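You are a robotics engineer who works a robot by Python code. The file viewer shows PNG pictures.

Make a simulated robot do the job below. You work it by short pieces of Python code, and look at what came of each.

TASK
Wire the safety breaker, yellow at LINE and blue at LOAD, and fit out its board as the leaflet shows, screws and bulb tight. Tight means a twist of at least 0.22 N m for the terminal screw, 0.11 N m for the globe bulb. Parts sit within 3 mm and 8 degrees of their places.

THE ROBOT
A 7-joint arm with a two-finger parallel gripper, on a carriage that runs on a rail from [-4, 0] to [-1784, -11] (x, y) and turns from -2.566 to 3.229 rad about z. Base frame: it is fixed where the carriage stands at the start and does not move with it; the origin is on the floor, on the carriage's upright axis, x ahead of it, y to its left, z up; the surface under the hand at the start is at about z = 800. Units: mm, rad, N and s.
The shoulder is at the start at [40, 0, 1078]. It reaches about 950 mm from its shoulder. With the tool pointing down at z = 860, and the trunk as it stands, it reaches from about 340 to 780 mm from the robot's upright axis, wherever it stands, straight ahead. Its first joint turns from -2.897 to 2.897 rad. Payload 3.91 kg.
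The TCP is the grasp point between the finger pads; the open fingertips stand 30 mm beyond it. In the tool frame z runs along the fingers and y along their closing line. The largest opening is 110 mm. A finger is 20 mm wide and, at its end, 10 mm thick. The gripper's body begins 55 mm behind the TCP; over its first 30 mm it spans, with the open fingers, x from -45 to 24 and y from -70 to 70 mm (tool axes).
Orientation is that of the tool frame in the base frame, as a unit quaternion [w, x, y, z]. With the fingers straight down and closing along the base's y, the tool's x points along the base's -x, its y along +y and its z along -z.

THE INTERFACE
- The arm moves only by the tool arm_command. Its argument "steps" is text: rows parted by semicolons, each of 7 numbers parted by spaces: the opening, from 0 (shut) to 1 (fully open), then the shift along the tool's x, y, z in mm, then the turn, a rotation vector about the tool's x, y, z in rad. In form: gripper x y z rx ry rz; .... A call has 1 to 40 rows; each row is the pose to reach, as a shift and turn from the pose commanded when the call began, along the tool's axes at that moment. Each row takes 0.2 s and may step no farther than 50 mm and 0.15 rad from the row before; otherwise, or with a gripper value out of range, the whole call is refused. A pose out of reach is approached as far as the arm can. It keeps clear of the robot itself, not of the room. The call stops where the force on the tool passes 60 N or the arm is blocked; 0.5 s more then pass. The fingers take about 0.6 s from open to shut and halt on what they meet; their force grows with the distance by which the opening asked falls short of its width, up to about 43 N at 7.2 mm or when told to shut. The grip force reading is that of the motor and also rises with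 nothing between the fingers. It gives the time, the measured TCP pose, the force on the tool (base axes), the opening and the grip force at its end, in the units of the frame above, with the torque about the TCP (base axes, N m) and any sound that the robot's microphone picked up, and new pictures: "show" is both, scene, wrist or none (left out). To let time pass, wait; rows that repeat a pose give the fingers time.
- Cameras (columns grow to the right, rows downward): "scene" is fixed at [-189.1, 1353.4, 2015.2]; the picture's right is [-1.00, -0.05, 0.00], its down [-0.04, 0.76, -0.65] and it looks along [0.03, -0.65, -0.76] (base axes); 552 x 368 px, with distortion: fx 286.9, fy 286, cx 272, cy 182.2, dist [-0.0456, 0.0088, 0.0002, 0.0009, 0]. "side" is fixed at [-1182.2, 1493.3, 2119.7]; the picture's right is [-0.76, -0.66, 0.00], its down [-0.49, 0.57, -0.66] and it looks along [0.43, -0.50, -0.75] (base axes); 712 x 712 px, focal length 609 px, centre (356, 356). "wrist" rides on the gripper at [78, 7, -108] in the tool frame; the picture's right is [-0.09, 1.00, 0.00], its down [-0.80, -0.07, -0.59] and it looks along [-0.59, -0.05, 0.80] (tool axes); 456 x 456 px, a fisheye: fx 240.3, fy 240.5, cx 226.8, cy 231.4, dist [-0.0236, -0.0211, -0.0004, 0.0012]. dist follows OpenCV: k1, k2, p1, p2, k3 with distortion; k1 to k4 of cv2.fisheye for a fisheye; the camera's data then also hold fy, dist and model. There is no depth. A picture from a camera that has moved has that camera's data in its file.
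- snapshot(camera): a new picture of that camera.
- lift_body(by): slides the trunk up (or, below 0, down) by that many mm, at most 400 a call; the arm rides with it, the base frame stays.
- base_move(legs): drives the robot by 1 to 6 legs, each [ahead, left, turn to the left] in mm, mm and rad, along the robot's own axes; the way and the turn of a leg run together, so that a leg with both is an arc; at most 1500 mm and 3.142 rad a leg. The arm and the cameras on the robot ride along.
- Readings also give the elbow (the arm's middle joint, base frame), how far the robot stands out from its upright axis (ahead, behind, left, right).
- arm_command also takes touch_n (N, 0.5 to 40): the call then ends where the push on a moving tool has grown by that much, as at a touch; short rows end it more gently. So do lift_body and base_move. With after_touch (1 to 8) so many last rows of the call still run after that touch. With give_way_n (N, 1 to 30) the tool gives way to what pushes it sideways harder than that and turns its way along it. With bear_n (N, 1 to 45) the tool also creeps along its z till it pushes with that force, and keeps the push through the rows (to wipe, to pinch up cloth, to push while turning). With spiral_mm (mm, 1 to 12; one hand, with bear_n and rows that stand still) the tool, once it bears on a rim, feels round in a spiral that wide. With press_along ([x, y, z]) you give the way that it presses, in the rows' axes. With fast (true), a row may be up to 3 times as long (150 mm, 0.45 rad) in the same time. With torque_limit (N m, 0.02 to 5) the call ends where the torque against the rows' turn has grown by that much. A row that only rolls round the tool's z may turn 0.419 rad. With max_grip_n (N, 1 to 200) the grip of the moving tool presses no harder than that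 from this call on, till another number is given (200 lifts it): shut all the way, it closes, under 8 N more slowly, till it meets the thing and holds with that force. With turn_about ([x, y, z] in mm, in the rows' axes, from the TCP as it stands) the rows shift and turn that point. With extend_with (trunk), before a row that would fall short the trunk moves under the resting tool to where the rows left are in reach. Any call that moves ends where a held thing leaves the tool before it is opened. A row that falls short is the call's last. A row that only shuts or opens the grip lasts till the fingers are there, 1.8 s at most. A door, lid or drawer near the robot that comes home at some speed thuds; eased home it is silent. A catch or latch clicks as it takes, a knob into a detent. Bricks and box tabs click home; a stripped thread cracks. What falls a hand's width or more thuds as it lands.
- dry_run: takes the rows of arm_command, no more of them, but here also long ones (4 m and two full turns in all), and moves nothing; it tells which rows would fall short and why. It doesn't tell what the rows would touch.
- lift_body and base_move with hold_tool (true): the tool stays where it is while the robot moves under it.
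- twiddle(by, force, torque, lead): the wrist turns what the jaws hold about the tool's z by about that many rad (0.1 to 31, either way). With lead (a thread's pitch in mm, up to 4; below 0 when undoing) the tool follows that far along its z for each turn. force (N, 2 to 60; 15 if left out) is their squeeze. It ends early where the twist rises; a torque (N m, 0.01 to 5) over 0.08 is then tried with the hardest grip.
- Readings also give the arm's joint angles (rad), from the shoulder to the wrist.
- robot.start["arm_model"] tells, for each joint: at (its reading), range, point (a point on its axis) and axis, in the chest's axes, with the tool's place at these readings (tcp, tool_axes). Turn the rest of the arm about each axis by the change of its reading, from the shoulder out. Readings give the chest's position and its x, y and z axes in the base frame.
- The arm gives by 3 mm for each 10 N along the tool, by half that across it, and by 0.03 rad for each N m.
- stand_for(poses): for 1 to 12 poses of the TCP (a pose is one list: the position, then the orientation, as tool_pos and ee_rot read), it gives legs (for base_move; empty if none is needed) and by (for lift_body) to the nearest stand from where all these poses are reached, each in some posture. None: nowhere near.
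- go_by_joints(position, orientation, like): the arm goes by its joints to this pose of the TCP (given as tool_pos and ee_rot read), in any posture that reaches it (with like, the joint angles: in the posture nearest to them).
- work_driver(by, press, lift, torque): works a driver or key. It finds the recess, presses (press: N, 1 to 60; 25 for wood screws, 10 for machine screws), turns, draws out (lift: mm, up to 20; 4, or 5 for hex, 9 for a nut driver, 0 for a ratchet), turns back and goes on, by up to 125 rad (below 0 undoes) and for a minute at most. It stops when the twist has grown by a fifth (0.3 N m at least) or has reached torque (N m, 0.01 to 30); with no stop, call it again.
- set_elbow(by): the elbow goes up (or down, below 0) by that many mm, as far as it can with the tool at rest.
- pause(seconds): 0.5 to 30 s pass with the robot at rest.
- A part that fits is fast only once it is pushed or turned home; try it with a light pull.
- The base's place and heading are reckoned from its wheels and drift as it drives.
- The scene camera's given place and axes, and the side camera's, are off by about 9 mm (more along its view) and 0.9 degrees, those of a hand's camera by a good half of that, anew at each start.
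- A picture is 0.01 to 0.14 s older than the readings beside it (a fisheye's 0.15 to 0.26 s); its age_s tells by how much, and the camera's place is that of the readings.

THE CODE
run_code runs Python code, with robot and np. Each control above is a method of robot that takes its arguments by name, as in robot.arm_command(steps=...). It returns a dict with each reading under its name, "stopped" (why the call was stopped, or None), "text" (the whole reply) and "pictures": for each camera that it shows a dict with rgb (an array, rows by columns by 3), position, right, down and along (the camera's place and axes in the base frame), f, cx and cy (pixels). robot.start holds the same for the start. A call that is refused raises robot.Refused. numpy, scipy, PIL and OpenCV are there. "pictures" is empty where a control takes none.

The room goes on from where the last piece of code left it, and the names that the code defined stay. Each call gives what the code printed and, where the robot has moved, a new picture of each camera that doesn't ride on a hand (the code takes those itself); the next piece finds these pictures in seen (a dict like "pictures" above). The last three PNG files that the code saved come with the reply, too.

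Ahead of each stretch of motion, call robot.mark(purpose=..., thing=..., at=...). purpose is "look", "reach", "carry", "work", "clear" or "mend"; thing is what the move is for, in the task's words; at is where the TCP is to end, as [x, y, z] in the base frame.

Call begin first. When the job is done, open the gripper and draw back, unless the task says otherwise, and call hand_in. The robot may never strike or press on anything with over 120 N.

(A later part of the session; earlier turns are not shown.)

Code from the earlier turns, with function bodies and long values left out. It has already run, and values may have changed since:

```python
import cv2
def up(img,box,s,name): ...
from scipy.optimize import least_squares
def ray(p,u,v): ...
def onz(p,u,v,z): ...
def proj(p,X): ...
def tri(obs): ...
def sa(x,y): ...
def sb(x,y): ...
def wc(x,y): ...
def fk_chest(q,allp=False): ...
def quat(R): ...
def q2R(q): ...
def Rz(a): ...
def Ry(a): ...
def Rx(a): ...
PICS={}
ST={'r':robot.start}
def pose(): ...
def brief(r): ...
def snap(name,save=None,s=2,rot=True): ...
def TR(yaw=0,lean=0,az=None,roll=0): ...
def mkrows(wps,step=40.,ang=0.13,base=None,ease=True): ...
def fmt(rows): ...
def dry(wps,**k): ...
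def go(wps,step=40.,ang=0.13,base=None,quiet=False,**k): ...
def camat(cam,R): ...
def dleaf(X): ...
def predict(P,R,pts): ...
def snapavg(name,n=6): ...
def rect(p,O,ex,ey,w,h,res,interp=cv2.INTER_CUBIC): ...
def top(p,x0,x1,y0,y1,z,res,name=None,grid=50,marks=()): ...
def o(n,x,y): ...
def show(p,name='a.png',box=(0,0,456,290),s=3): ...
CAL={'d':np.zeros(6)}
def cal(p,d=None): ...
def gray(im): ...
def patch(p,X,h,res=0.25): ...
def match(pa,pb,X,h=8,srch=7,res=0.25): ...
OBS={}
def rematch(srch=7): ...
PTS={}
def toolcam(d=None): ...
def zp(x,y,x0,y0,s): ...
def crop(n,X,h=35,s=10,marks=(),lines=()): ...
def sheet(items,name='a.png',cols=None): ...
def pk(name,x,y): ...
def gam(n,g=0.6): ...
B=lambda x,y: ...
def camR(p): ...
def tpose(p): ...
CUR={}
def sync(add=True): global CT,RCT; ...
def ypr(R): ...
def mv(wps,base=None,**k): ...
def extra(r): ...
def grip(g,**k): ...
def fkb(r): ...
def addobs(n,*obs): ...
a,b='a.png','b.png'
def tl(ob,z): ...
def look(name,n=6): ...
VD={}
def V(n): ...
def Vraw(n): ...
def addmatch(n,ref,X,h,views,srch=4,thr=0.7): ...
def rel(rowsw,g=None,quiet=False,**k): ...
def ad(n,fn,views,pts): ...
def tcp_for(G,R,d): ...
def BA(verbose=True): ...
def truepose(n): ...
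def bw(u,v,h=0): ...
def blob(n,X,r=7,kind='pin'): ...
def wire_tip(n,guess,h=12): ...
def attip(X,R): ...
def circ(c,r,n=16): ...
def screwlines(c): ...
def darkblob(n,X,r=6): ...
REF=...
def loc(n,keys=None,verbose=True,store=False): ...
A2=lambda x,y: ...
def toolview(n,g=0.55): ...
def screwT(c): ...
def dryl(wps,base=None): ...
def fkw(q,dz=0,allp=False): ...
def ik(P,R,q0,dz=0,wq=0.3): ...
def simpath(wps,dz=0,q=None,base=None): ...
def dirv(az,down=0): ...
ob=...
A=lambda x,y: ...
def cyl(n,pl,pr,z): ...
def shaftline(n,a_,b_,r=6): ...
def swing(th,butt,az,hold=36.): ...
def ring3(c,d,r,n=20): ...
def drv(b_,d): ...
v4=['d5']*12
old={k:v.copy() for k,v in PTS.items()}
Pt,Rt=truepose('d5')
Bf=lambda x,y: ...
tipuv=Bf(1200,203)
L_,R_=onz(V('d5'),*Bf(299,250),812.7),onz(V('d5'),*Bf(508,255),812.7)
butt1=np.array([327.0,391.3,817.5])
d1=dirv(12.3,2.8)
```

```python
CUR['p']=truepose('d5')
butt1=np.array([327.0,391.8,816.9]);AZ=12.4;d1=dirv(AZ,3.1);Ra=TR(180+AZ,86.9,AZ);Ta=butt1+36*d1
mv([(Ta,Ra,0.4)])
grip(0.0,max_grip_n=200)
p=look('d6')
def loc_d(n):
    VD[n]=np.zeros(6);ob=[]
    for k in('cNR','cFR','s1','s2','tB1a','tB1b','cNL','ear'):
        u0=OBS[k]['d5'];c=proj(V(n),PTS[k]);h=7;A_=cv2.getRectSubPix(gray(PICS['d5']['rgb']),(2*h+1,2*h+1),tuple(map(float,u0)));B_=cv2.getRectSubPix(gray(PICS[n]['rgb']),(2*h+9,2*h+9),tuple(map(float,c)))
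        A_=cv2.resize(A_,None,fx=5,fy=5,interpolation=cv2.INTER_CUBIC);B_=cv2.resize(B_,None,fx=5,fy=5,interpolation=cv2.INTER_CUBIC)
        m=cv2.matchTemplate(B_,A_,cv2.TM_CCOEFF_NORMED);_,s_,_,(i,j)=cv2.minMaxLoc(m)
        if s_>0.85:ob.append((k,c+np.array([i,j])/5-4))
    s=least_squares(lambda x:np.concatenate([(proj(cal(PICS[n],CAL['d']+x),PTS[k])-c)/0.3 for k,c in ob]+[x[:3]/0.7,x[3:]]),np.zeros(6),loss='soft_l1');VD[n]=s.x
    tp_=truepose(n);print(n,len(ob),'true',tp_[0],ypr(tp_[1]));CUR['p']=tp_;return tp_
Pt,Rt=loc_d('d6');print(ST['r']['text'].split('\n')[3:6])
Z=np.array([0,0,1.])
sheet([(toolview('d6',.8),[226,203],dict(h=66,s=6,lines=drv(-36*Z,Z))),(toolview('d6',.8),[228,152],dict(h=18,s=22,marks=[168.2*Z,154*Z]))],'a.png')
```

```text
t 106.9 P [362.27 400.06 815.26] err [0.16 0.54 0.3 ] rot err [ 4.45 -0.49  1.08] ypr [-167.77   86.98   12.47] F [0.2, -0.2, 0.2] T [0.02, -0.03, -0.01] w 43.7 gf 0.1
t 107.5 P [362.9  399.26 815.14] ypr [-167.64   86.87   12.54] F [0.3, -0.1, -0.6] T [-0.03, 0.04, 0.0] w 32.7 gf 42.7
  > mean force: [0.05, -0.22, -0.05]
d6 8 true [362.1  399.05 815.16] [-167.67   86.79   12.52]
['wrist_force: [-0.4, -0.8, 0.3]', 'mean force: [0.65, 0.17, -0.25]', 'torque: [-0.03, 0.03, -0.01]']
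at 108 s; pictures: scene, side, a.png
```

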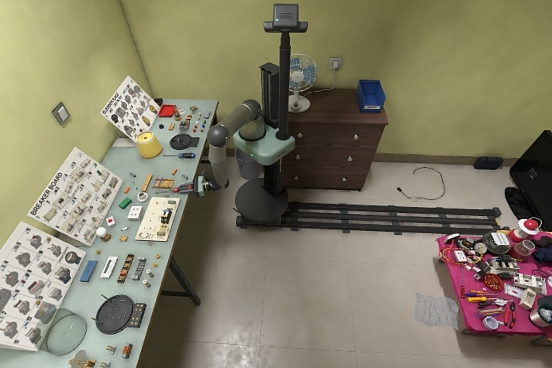

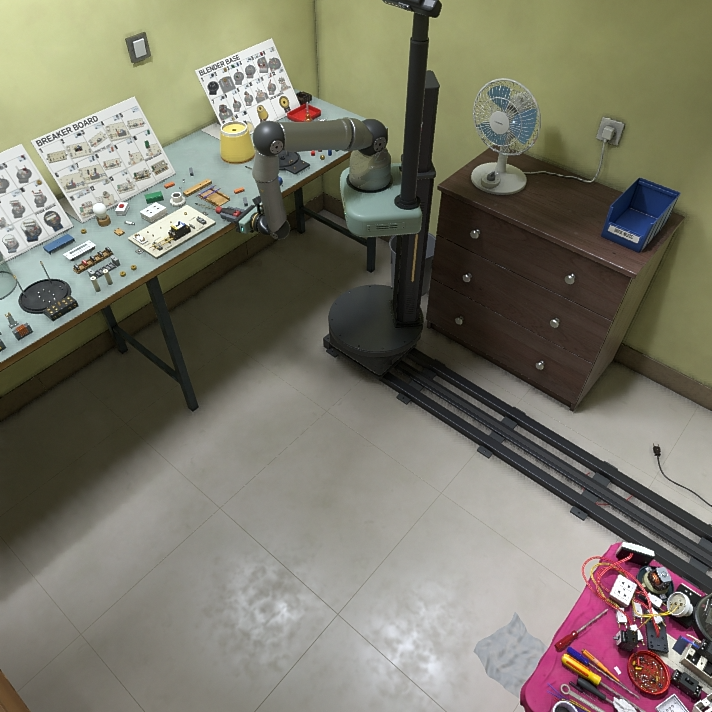

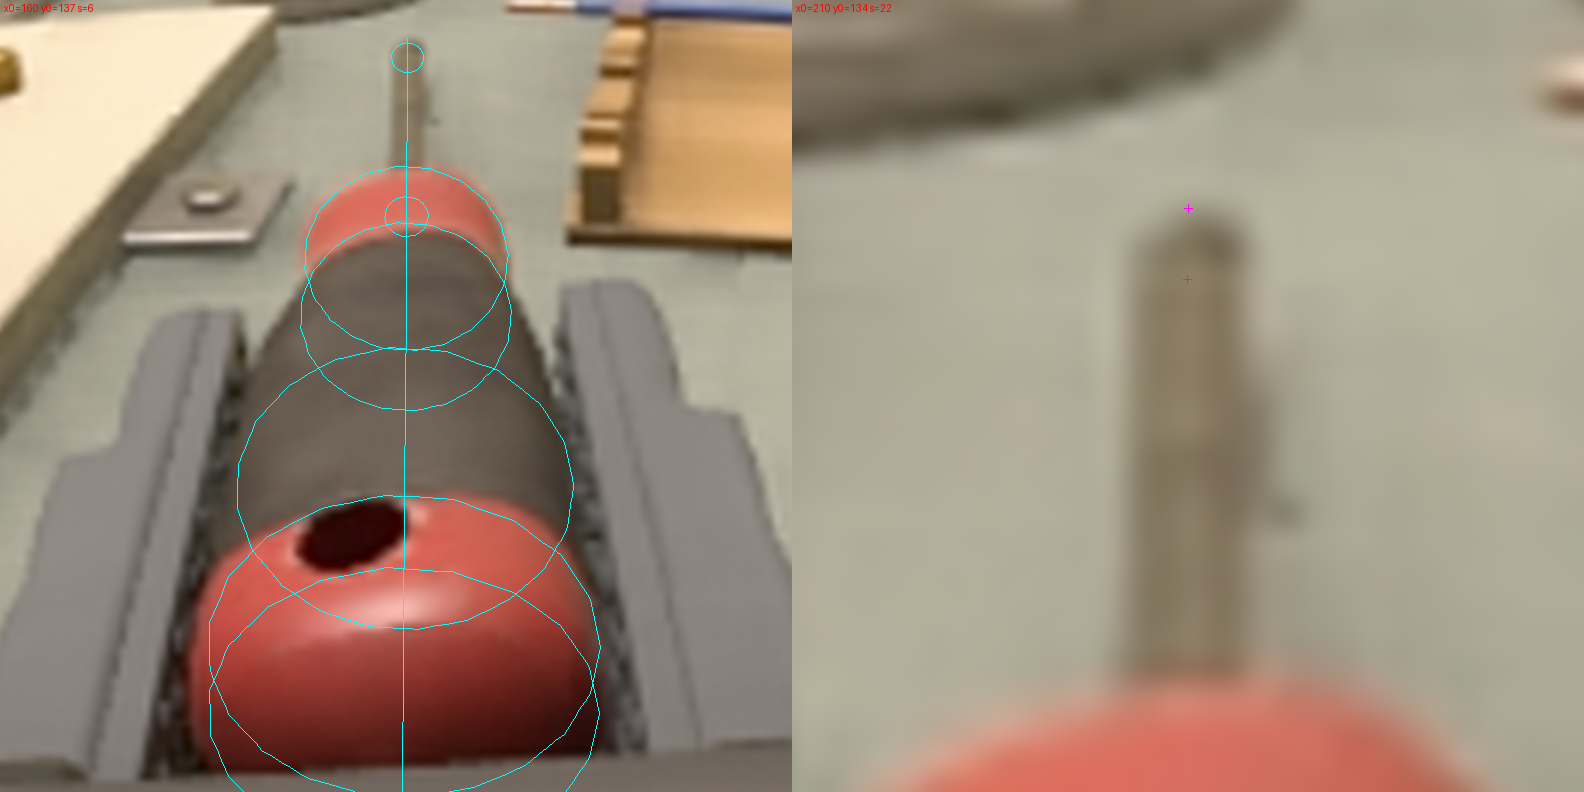

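```python
TIP=np.array([-0.2,0.2,168.2])
print(loc('s5',verbose=False)[0]+truepose('s5')[1]@np.array([4.9,0.1,41.1]))
loc('d0',verbose=False)
for u in((228,378),(483,360)):print(onz(V('d0'),*zp(*u,187,142,12),842.6))
CUR['p']=truepose('d6');Pt,Rt=CUR['p']
HL={'lineA':np.array([415.85,621.8,834.6]),'lineB':np.array([398.85,621.6,834.6]),'loadA':np.array([416.35,564.65,834.6]),'loadB':np.array([399.3,564.45,834.6])}
Hh=HL['lineA']+[0,0,8]
wps=[(Pt+[0,0,25],Rt,None,25),attip([525,445,865],TR(190,78,14)),attip([480,520,895],TR(160,42,25)),attip([425,605,890],TR(110,8,45)),attip(Hh+[0,0,30],TR(90.5)),attip(Hh+[0,0,12],TR(90.5))+(None,18)]
simpath(wps);rows,_=mkrows(wps,base=CUR['p'],ang=0.11);print(len(rows),robot.dry_run(steps=fmt(rows))['text'])
```

```text
[415.92 621.88 824.75]
[416.27 621.43 842.6 ]
[399.03 621.43 842.6 ]
[362.1  399.05 840.16] q [-0.48  1.12 -0.14  2.15 -2.12  1.47  0.18] err 0.0 elbow [ 122.  376. 1211.] wrist [162. 355. 852.]
[365.36 405.39 900.18] q [-0.43  0.86 -0.12  2.27 -2.2   1.27  0.11] err 0.0 elbow [ 123.  326. 1300.] wrist [171. 357. 943.]
[ 378.19  472.52 1020.19] q [-0.13  0.39  0.08  2.03 -1.39  0.42 -0.53] err 0.0 elbow [ 126.  180. 1417.] wrist [ 254.  414. 1173.]
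[ 408.7   588.33 1056.58] q [ 0.08  0.81  0.43  1.09 -0.37  1.18 -0.75] err 0.0 elbow [ 232.  247. 1318.] wrist [ 388.  568. 1260.]
[ 416.05  621.6  1040.8 ] q [-0.04  1.05  0.37  0.63 -0.32  1.5  -0.49] err 0.0 elbow [ 239.  306. 1237.] wrist [ 416.  622. 1246.]
[ 416.05  621.6  1022.8 ] q [-0.03  1.05  0.37  0.67 -0.32  1.45 -0.48] err 0.0 elbow [ 241.  305. 1236.] wrist [ 416.  622. 1228.]
27 every row is in reach
at 108 s; pictures: scene, side
```

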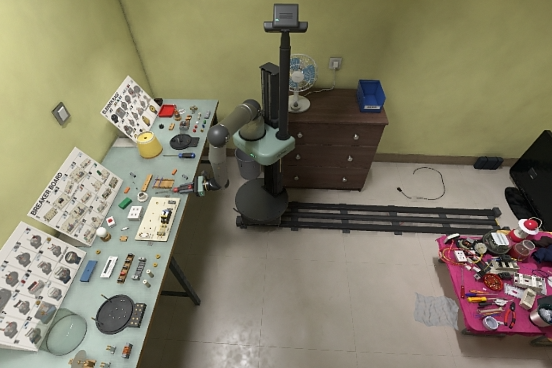

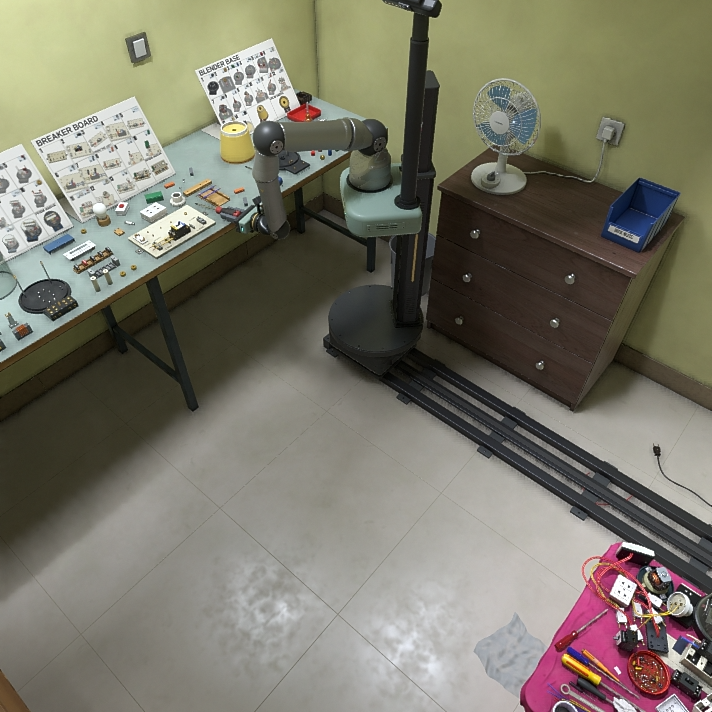

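```python
HL['lineA'][:2]=[416.05,621.65];HL['lineB'][:2]=[399.0,621.5];Hh=HL['lineA']+[0,0,8]
robot.mark(purpose='carry',thing='screwdriver',at=attip(Hh+[0,0,7],TR(90.5))[0].tolist())
r=robot.lift_body(by=55);ST['r']=r;extra(r);sync();print(CUR['p'][0],r['trunk travel left (down, up)'])
CH={'R':np.array(ST['r']['chest axes']).T,'p':np.array(ST['r']['chest position'])}
wps=[attip([522,448,872],TR(188,74,15)),attip([480,520,895],TR(160,42,25)),attip([425,605,890],TR(110,8,45)),attip(Hh+[0,0,30],TR(90.5)),attip(Hh+[0,0,11],TR(90.5))+(None,10)]
mv(wps,ang=0.11)
p=look('d7');Pt,Rt=loc('d7',['s1','s2','l1','l2','rA','rB','lpin','LAMP','LOAD','cNR','cFR','ear']);tw=Pt+Rt@TIP;print('tip',tw-Hh,ST['r']['joint angles'])
sheet([(gam('d7',.7),Hh,dict(h=24,s=15)),(gam('d7',.7),Hh,dict(h=24,s=15,marks=[tw,Hh],lines=[circ(Hh,4.4),circ(HL['lineB']+[0,0,8],4.4)]))],'a.png');show(V('d7'),'b.png')
```

```text
[361.88 398.42 869.94] [-579.0, 11.0]
t 115.1 P [ 415.67  622.29 1023.86] err [-0.58  0.84  2.06] rot err [ 4.16 -5.15 -1.42] ypr [90.42  0.38 38.91] F [-0.1, -0.9, -0.2] T [-0.04, -0.02, 0.02] w 32.7 gf 42.9
d7 loc {'s1': [0.1, -0.1], 's2': [-0.1, -0.0], 'l1': [-0.1, -0.1], 'l2': [-0.1, -0.0], 'rA': [-0.1, 0.0], 'rB': [-0.1, -0.1], 'lpin': [1.0, -0.5], 'LAMP': [0.0, 0.1], 'LOAD': [-0.0, 0.2], 'cNR': [0.1, 0.1], 'cFR': [-0.1, 0.1]} true [ 415.79  622.25 1023.59] minus reading [ 0.33 -0.16 -0.57] [90.43  0.41 37.46]
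tip [ 0.48  1.52 12.8 ] [-0.024, 1.079, 0.342, 0.778, -0.312, 1.314, -0.468]
at 116 s; pictures: scene, side, a.png, b.png
```

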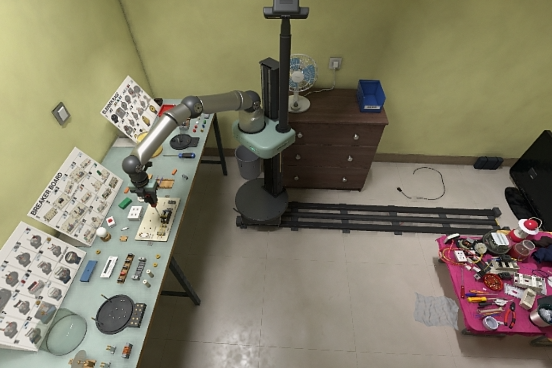

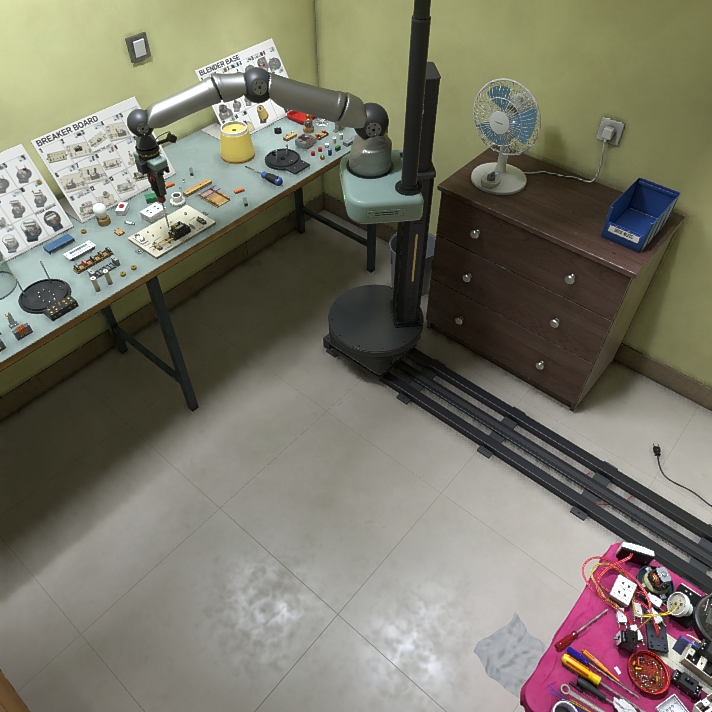

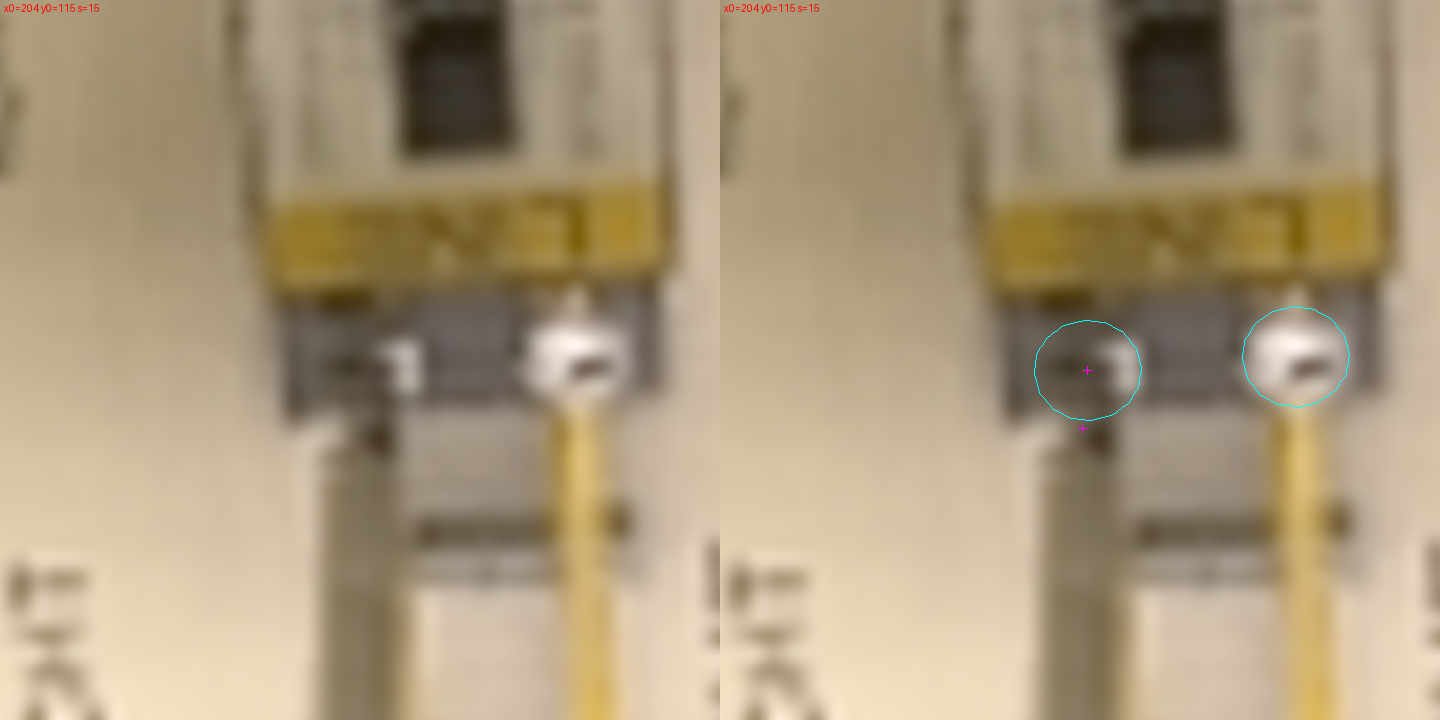

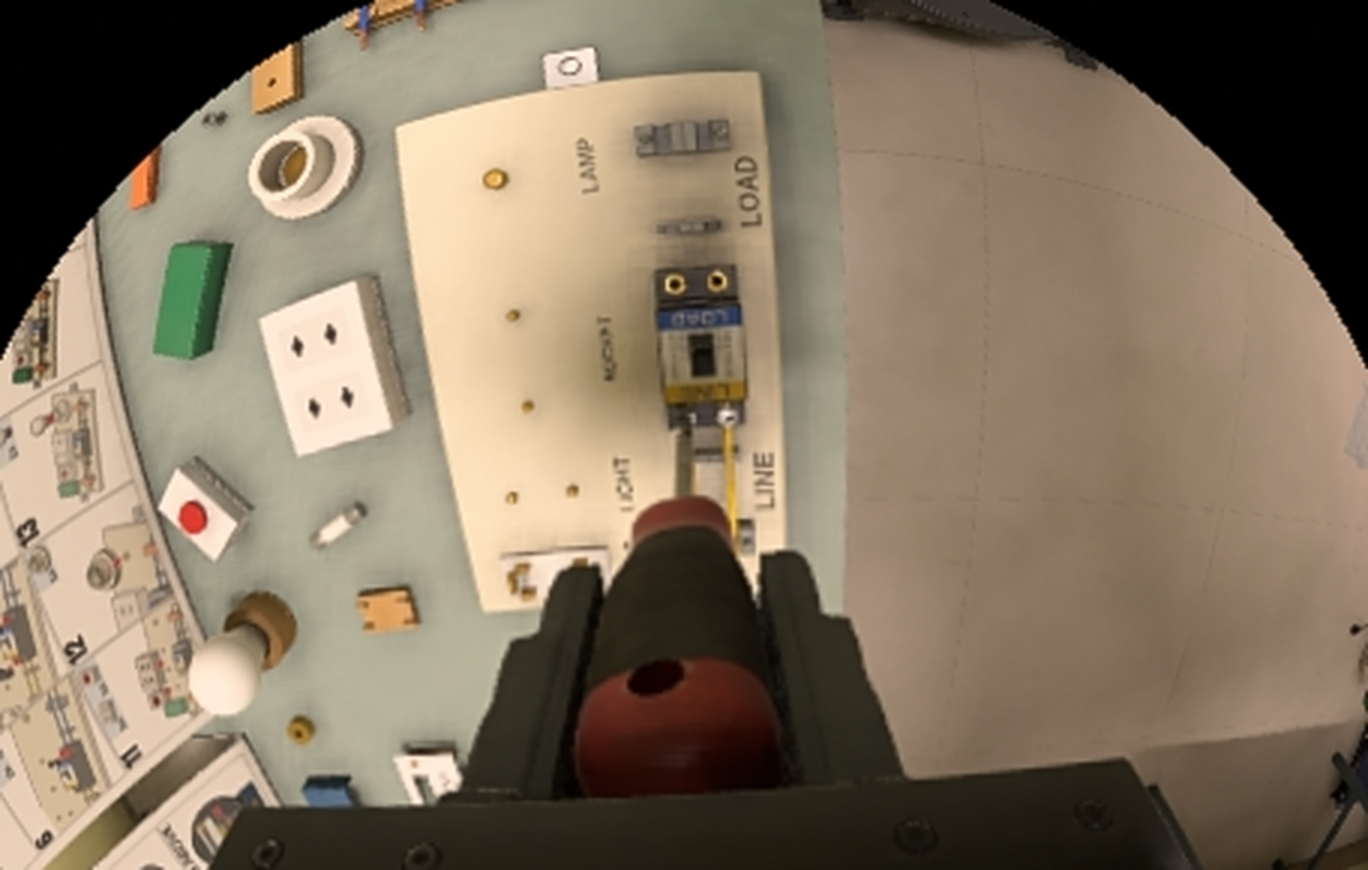

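```python
mv([attip(Hh+[0,0,5.5],TR(90.5))])
DK=['s1','s2','l1','l2','rA','rB','LAMP','LOAD','cNR','cFR','ear']
p=look('d8');Pt,Rt=loc('d8',DK);tw=Pt+Rt@TIP;print('tip',tw-Hh)
if np.hypot(*(tw-Hh)[:2])<1.3:
    robot.mark(purpose='work',thing='terminal screw',at=Pt.tolist())
    r=robot.work_driver(by=45,press=10,lift=4,torque=0.3);ST['r']=r;print(r['text']);sync()
```

```text
t 116.2 P [ 417.07  621.26 1015.39] err [ 0.82 -0.19 -0.91] rot err [-5.05  2.29 -3.75] ypr [  90.29    0.32 -114.52] F [-0.1, 1.0, -0.6] T [-0.02, 0.02, -0.01] w 32.7 gf 43.1
d8 loc {'s1': [0.1, -0.0], 's2': [-0.1, -0.0], 'l1': [0.0, 0.0], 'l2': [0.1, -0.1], 'rA': [0.1, 0.1], 'rB': [0.1, -0.1], 'LAMP': [-0.1, 0.1], 'LOAD': [0.1, -0.0], 'cNR': [-0.1, -0.1], 'cFR': [-0.5, 0.2]} true [ 416.73  621.78 1015.36] minus reading [-0.11  0.41  0.35] [  90.31    0.3  -110.88]
tip [ 0.17 -0.48  4.56]
clock: 173.8
tool_pos: [415.7, 622.1, 1008.9]
ee_rot: [-0.001, 0.648, 0.762, -0.003]
wrist_force: [-0.6, -0.2, -0.8]
torque: [0.0, 0.0, 0.02]
gripper_width: 32.7
finger_force: 43.1
joint angles: [-0.279, 1.1, -0.361, 0.773, 0.333, 1.314, 2.271]
elbow: [197.5, 343.5, 1274.1]
trunk travel left (down, up): [-578.0, 12.0]
robot x, y, heading: [3.6, 1.1, 0.837]
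stands out: [820.0, 1427.0, 1555.0, 232.0]
chest position: [0.3, 0.2, 1133.2]
chest axes: [[0.6675, 0.7446, -0.0001], [-0.7446, 0.6675, 0.0], [0.0001, 0.0001, 1.0]]
turned: 16.389
at 174 s; pictures: scene, side
```

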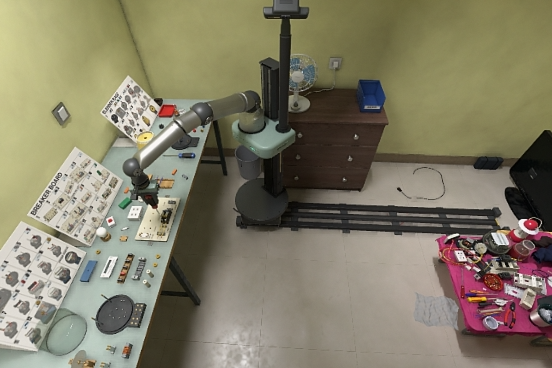

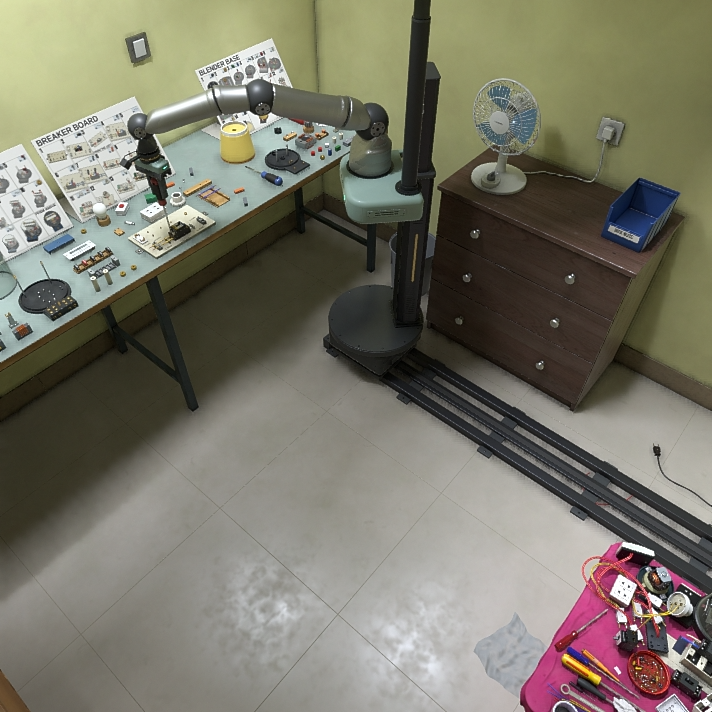

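```python
print(r.keys())
p=snapavg('d9');Pt,Rt=loc('d9',DK);tw=Pt+Rt@TIP;print('tip',tw-Hh)
sheet([(gam('d9',.7),Hh,dict(h=24,s=15)),(gam('d9',.7),Hh,dict(h=24,s=15,marks=[tw,Hh],lines=[circ(Hh,4.4),circ(HL['lineB']+[0,0,8],4.4)]))],'a.png');show(V('d9'),'b.png')
```

```text
dict_keys(['stopped', 'text', 'clock', 'tool_pos', 'ee_rot', 'wrist_force', 'torque', 'gripper_width', 'finger_force', 'joint angles', 'elbow', 'trunk travel left (down, up)', 'robot x, y, heading', 'stands out', 'chest position', 'chest axes', 'turned', 'pictures'])
d9 loc {'s1': [-0.1, -0.3], 's2': [-0.1, -0.2], 'l1': [-0.2, -0.1], 'l2': [-0.2, -0.2], 'rA': [0.9, 2.9], 'rB': [1.7, 2.9]} true [ 415.84  622.18 1010.79] minus reading [ 0.37 -0.49 -0.07] [ -80.78    0.35 -119.8 ]
tip [-0.49 -0.53 -0.01]
at 174 s; pictures: a.png, b.png
```

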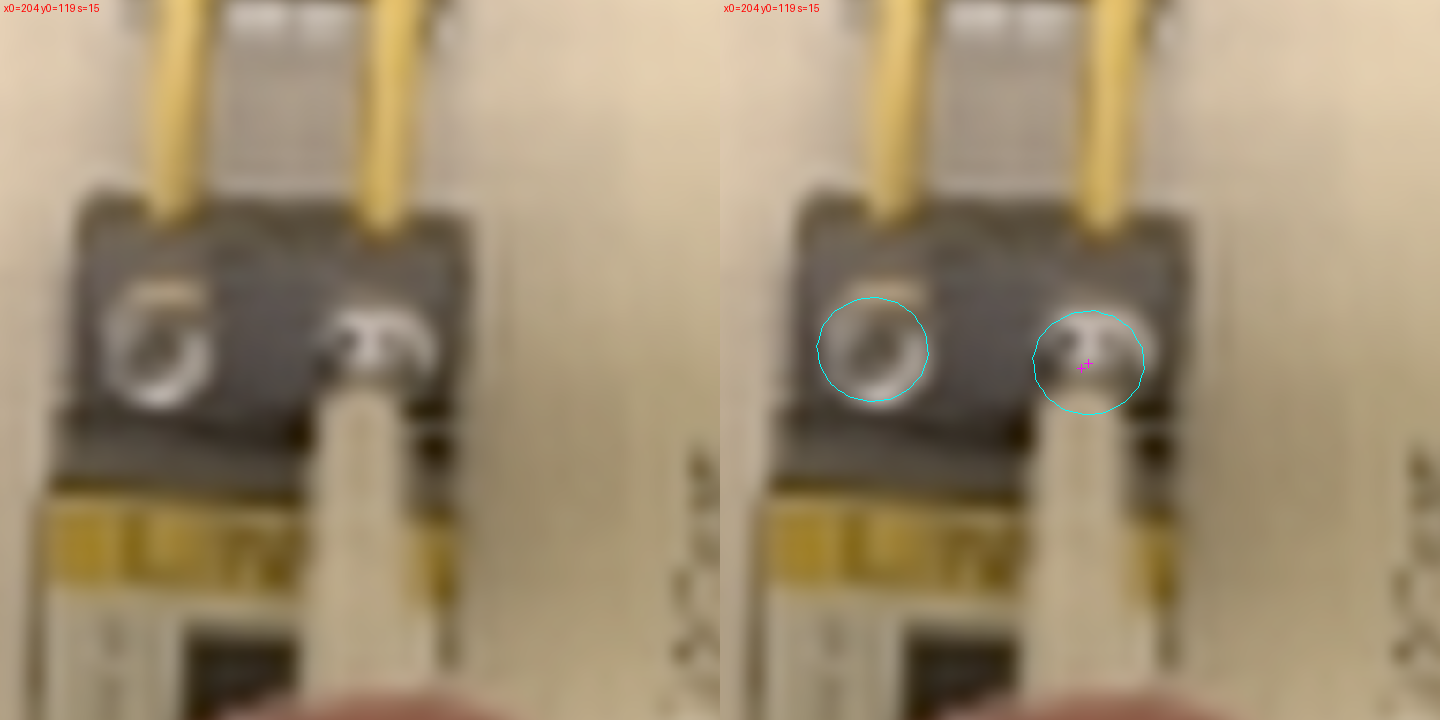

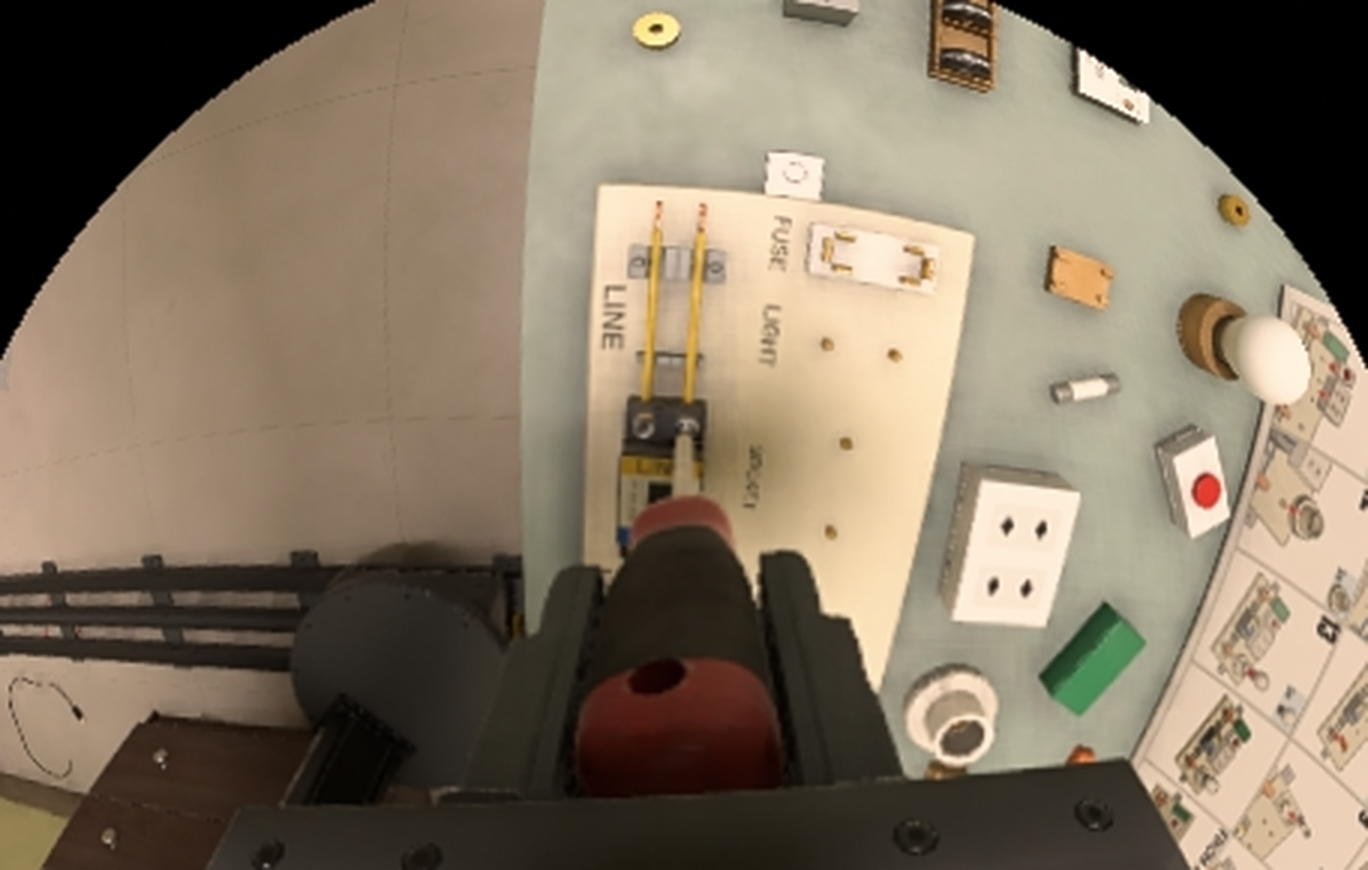

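```python
r=robot.work_driver(by=30,press=10,lift=4,torque=0.3);ST['r']=r;print(r['text']);sync()
```

```text
clock: 197.2
tool_pos: [416.2, 620.7, 1004.6]
ee_rot: [-0.001, 0.515, 0.857, 0.002]
wrist_force: [-0.7, 0.6, 0.2]
torque: [0.01, 0.03, -0.02]
gripper_width: 32.5
finger_force: 43.0
joint angles: [-0.272, 1.094, -0.333, 0.796, 0.311, 1.285, 1.946]
elbow: [194.0, 339.5, 1273.4]
trunk travel left (down, up): [-578.0, 12.0]
robot x, y, heading: [3.6, 1.1, 0.837]
stands out: [801.0, 1427.0, 1555.0, 232.0]
chest position: [0.2, 0.3, 1133.1]
chest axes: [[0.6675, 0.7446, -0.0001], [-0.7446, 0.6675, -0.0001], [0.0, 0.0002, 1.0]]
heard: pop
turned: 9.215
stopped: the twist has grown
at 197 s; pictures: scene, side
```

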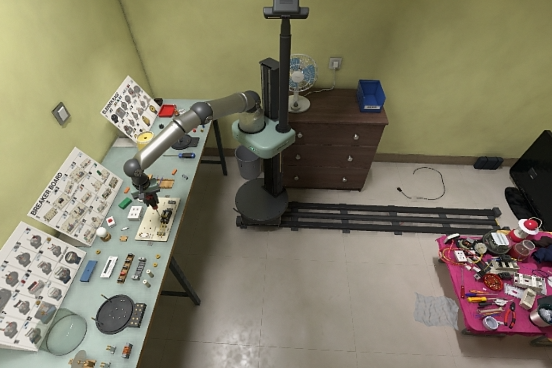

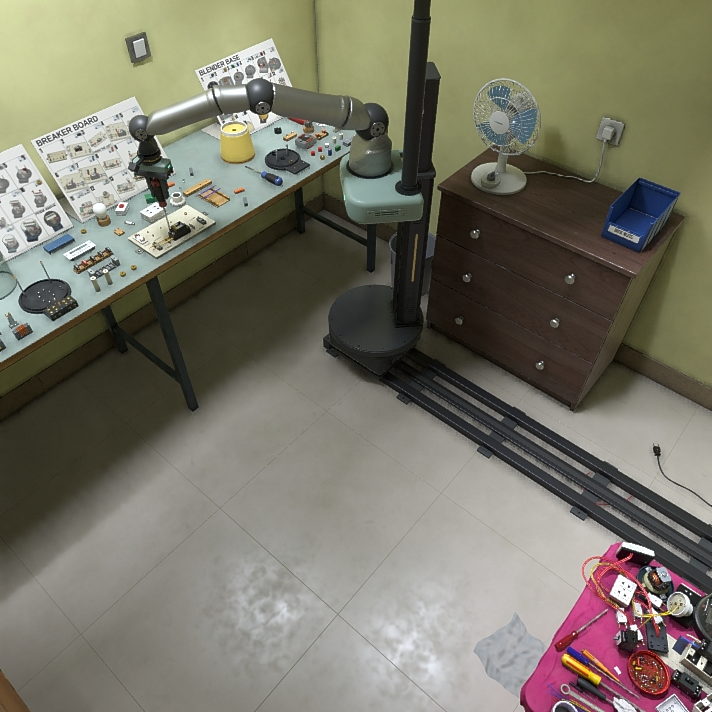

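```python
p=look('d10');Pt,Rt=loc('d10',['s1','s2','l1','l2','cNL','cFL','LINE']);tw=Pt+Rt@TIP;print('tip',tw-Hh,ST['r']['text'].split('\n')[3:6])
sheet([(gam('d10',.7),Hh,dict(h=24,s=15)),(gam('d10',.7),Hh,dict(h=24,s=15,marks=[tw,Hh],lines=[circ(Hh-[0,0,3],4.4),circ(HL['lineB']+[0,0,8],4.4)]))],'a.png')
sheet([(toolview('d7',.6),[226,203],dict(h=66,s=6,lines=drv(-36*Z,Z))),(toolview('d10',.6),[226,203],dict(h=66,s=6,lines=drv(-36*Z,Z)))],'b.png')
```

```text
d10 loc {'s2': [0.1, 0.1], 'l1': [0.1, 0.1], 'l2': [-0.0, -0.1], 'cNL': [0.2, -0.9], 'cFL': [0.0, 0.1], 'LINE': [-0.6, 0.5]} true [ 416.98  621.29 1004.89] minus reading [ 0.36 -0.94  1.03] [-62.04   0.31  96.14]
tip [ 1.1   0.47 -5.9 ] ['wrist_force: [0.6, 0.2, 0.1]', 'mean force: [-0.23, 0.1, -0.35]', 'torque: [0.05, 0.06, 0.01]']
at 198 s; pictures: scene, side, a.png, b.png
```

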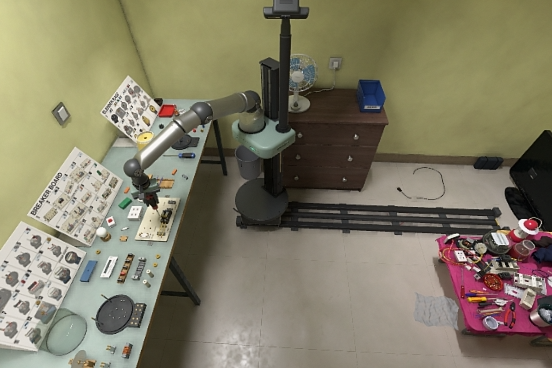

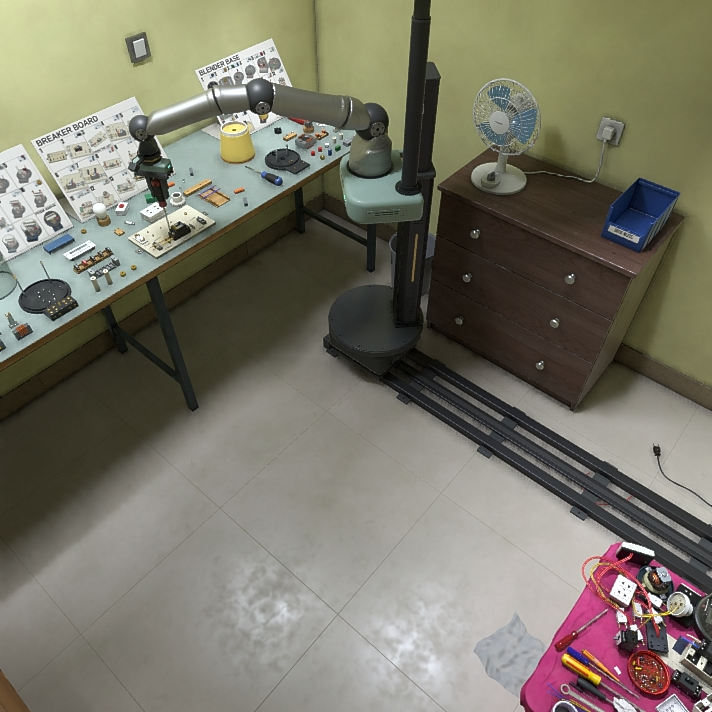

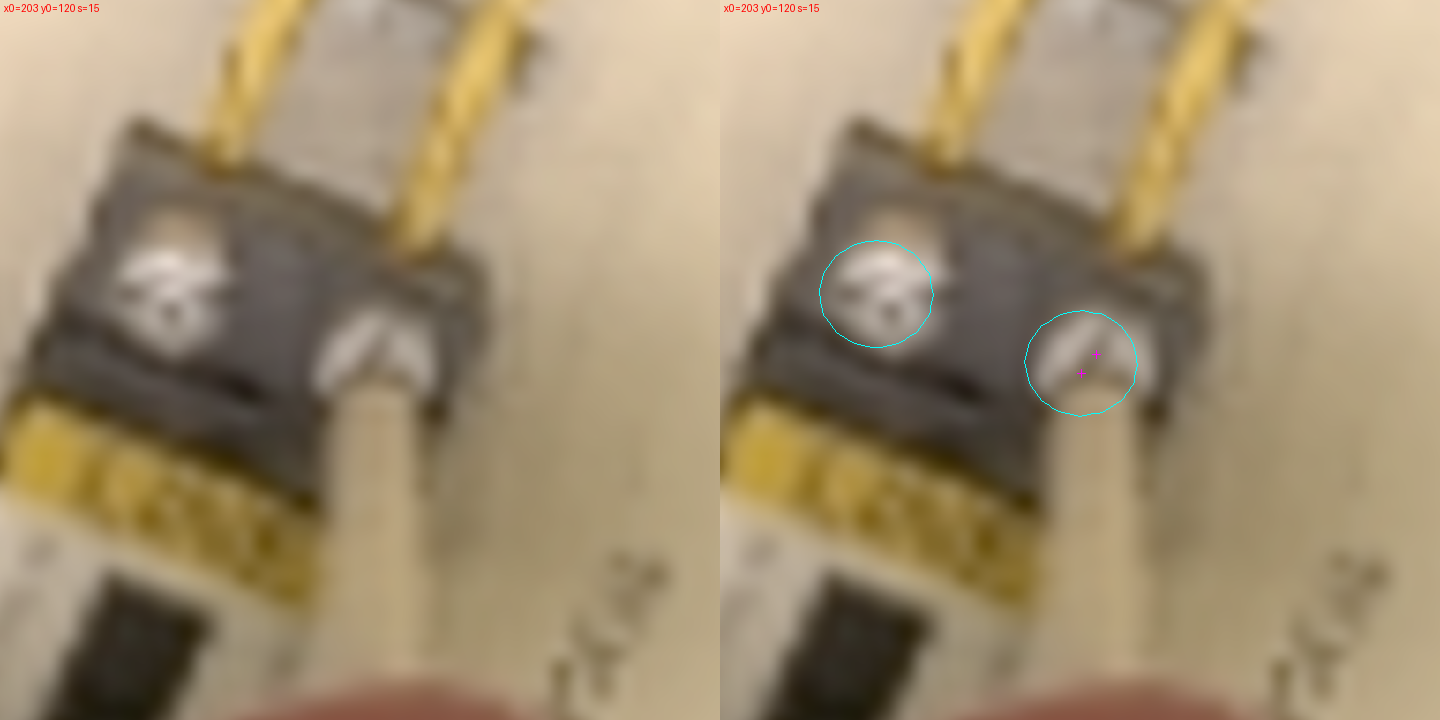

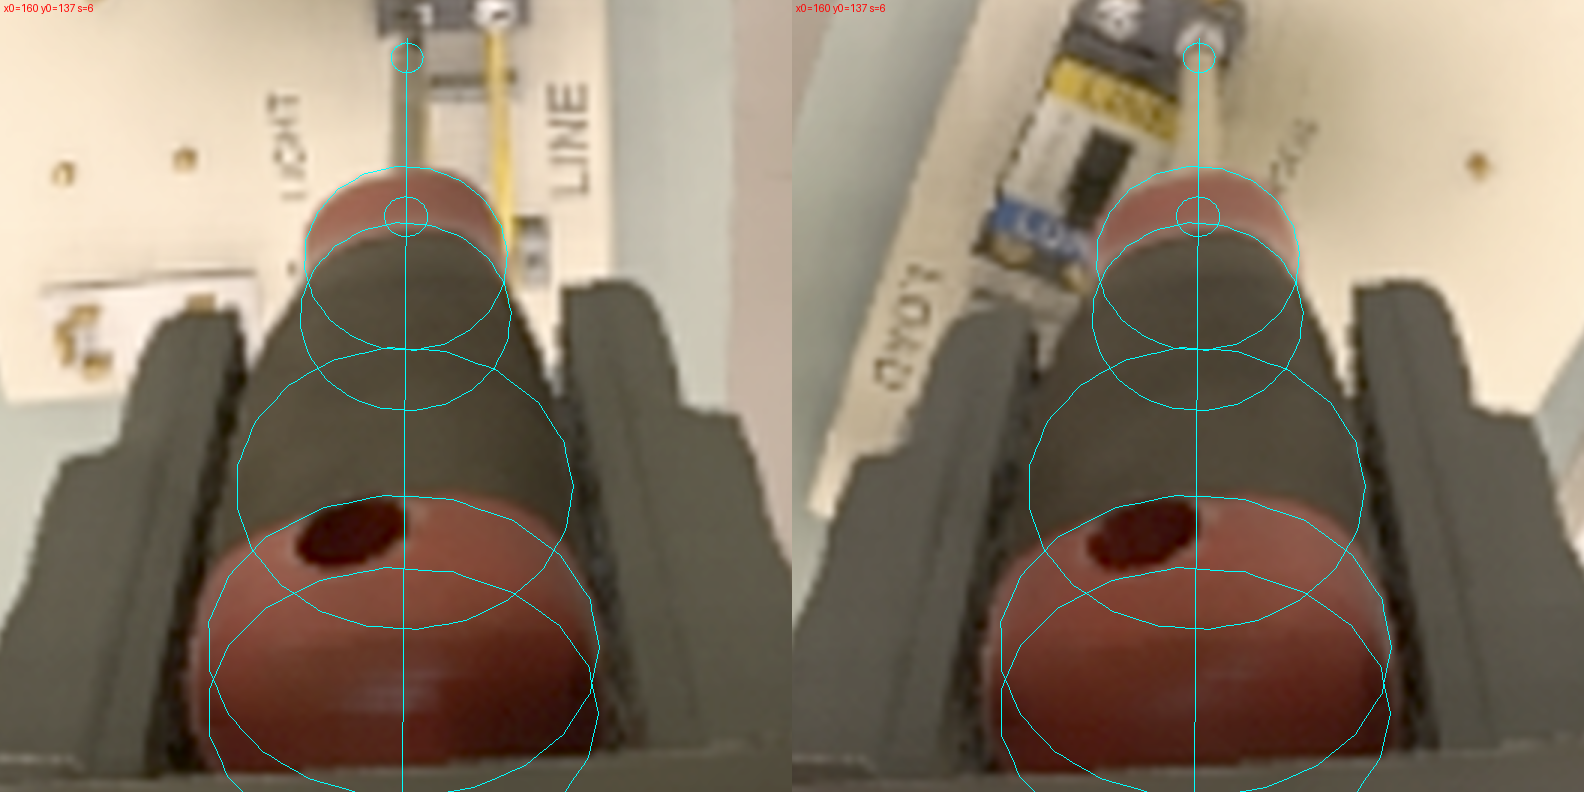

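```python
def twist(total,n,lim,bear=20,pre=4):
    rows=[[0,0,0,0,0,0,0]]*pre+[[0,0,0,0,0,0,total*(i+1)/n] for i in range(n)]
    y0=ypr(sync(False)[1])[0]
    r=robot.arm_command(steps=fmt(rows),bear_n=bear,torque_limit=lim);ST['r']=r;P,R=sync()
    print('t',r['clock'],'P',P,'rolled %.3f'%np.radians((y0-ypr(R)[0]+180)%360-180),'F',r['wrist_force'],'T',r['torque'],'w',r['gripper_width'],'j7',r['joint angles'][6]);extra(r);return r
r=twist(0.6,15,0.27,pre=6)
```

```text
t 200.3 P [ 415.79  622.14 1004.59] rolled 0.124 F [-0.5, -0.6, 2.7] T [-0.13, 0.09, 0.25] w 32.5 j7 2.068
  STOP: stopped in row 11: the torque grew by the amount asked; the commanded pose is now the measured one
  > stopped in row 11: the torque grew by the amount asked; the commanded pose is now the measured one
at 200 s; pictures: scene, side
```

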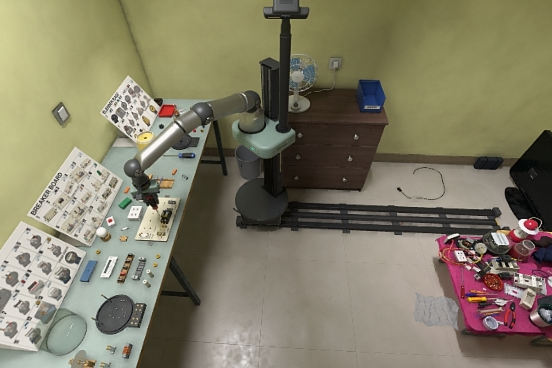

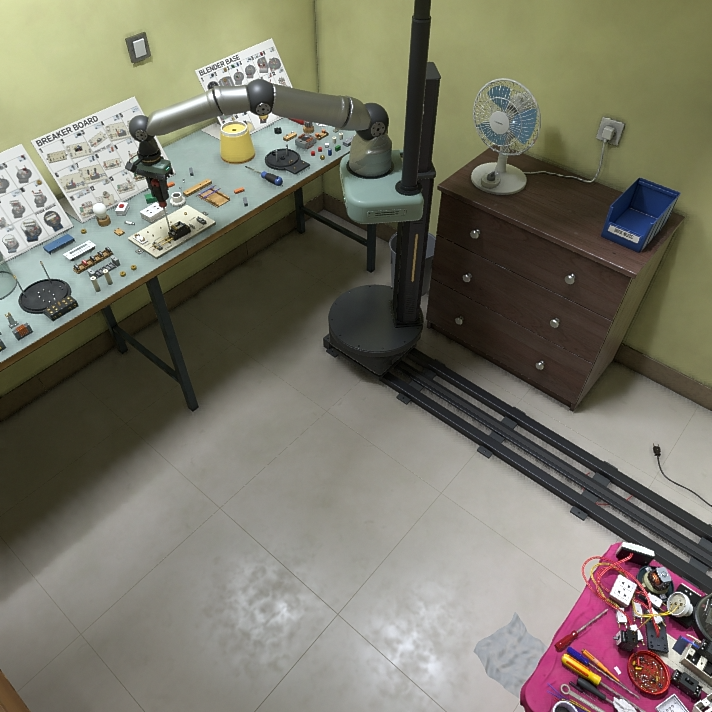

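```python
p=snapavg('d11');Pt,Rt=loc('d11',['s1','s2','l1','l2','cFL']);twA=Pt+Rt@TIP;print('tip in A',twA-Hh)
yw=ypr(Rt)[0]+3.5;Rv=TR(yw)
HB=twA+[-17.05,-0.15,0];HB[2]=842.6
robot.mark(purpose='carry',thing='screwdriver',at=attip(HB+[0,0,5],Rv)[0].tolist())
mv([(Pt,Rz(np.radians(3.5))@Rt),attip(twA+[0,0,12],Rv)+(None,6),attip(HB+[0,0,5.5],Rv)+(None,9)])
p=look('d12');Pt,Rt=loc('d12',['s1','s2','l1','l2','cFL']);tw=Pt+Rt@TIP;print('tip',tw-HB)
sheet([(gam('d12',.7),HB,dict(h=24,s=15)),(gam('d12',.7),HB,dict(h=24,s=15,marks=[tw,HB],lines=[circ(HB,4.4),circ(twA+[0,0,3.3],4.4)]))],'a.png')
```

```text
d11 loc {'s1': [-0.1, 0.6], 's2': [0.1, -0.0], 'l1': [0.1, 0.0], 'l2': [0.1, -0.1], 'cFL': [-0.0, -0.1]} true [ 415.91  622.08 1004.99] minus reading [ 0.13 -0.06  0.39] [-69.15   0.35  26.75]
tip in A [ 1.04  0.78 -5.81]
t 201.9 P [ 398.9   622.64 1014.91] err [-0.88  0.27 -1.39] rot err [-0.08 -3.97 -7.54] ypr [-66.08   0.23  -1.42] F [-1.9, -0.1, -1.2] T [0.01, -0.02, 0.01] w 32.5 gf 43.2
d12 loc {'s1': [0.5, 0.0], 's2': [-0.1, 0.0], 'l1': [-0.0, 0.2], 'l2': [-0.0, -0.2], 'cFL': [0.1, 0.0]} true [ 400.56  622.72 1014.82] minus reading [1.38 0.14 0.3 ] [-66.08   0.21  -9.77]
tip [1.38 0.24 4.02]
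at 202 s; pictures: scene, side, a.png
```

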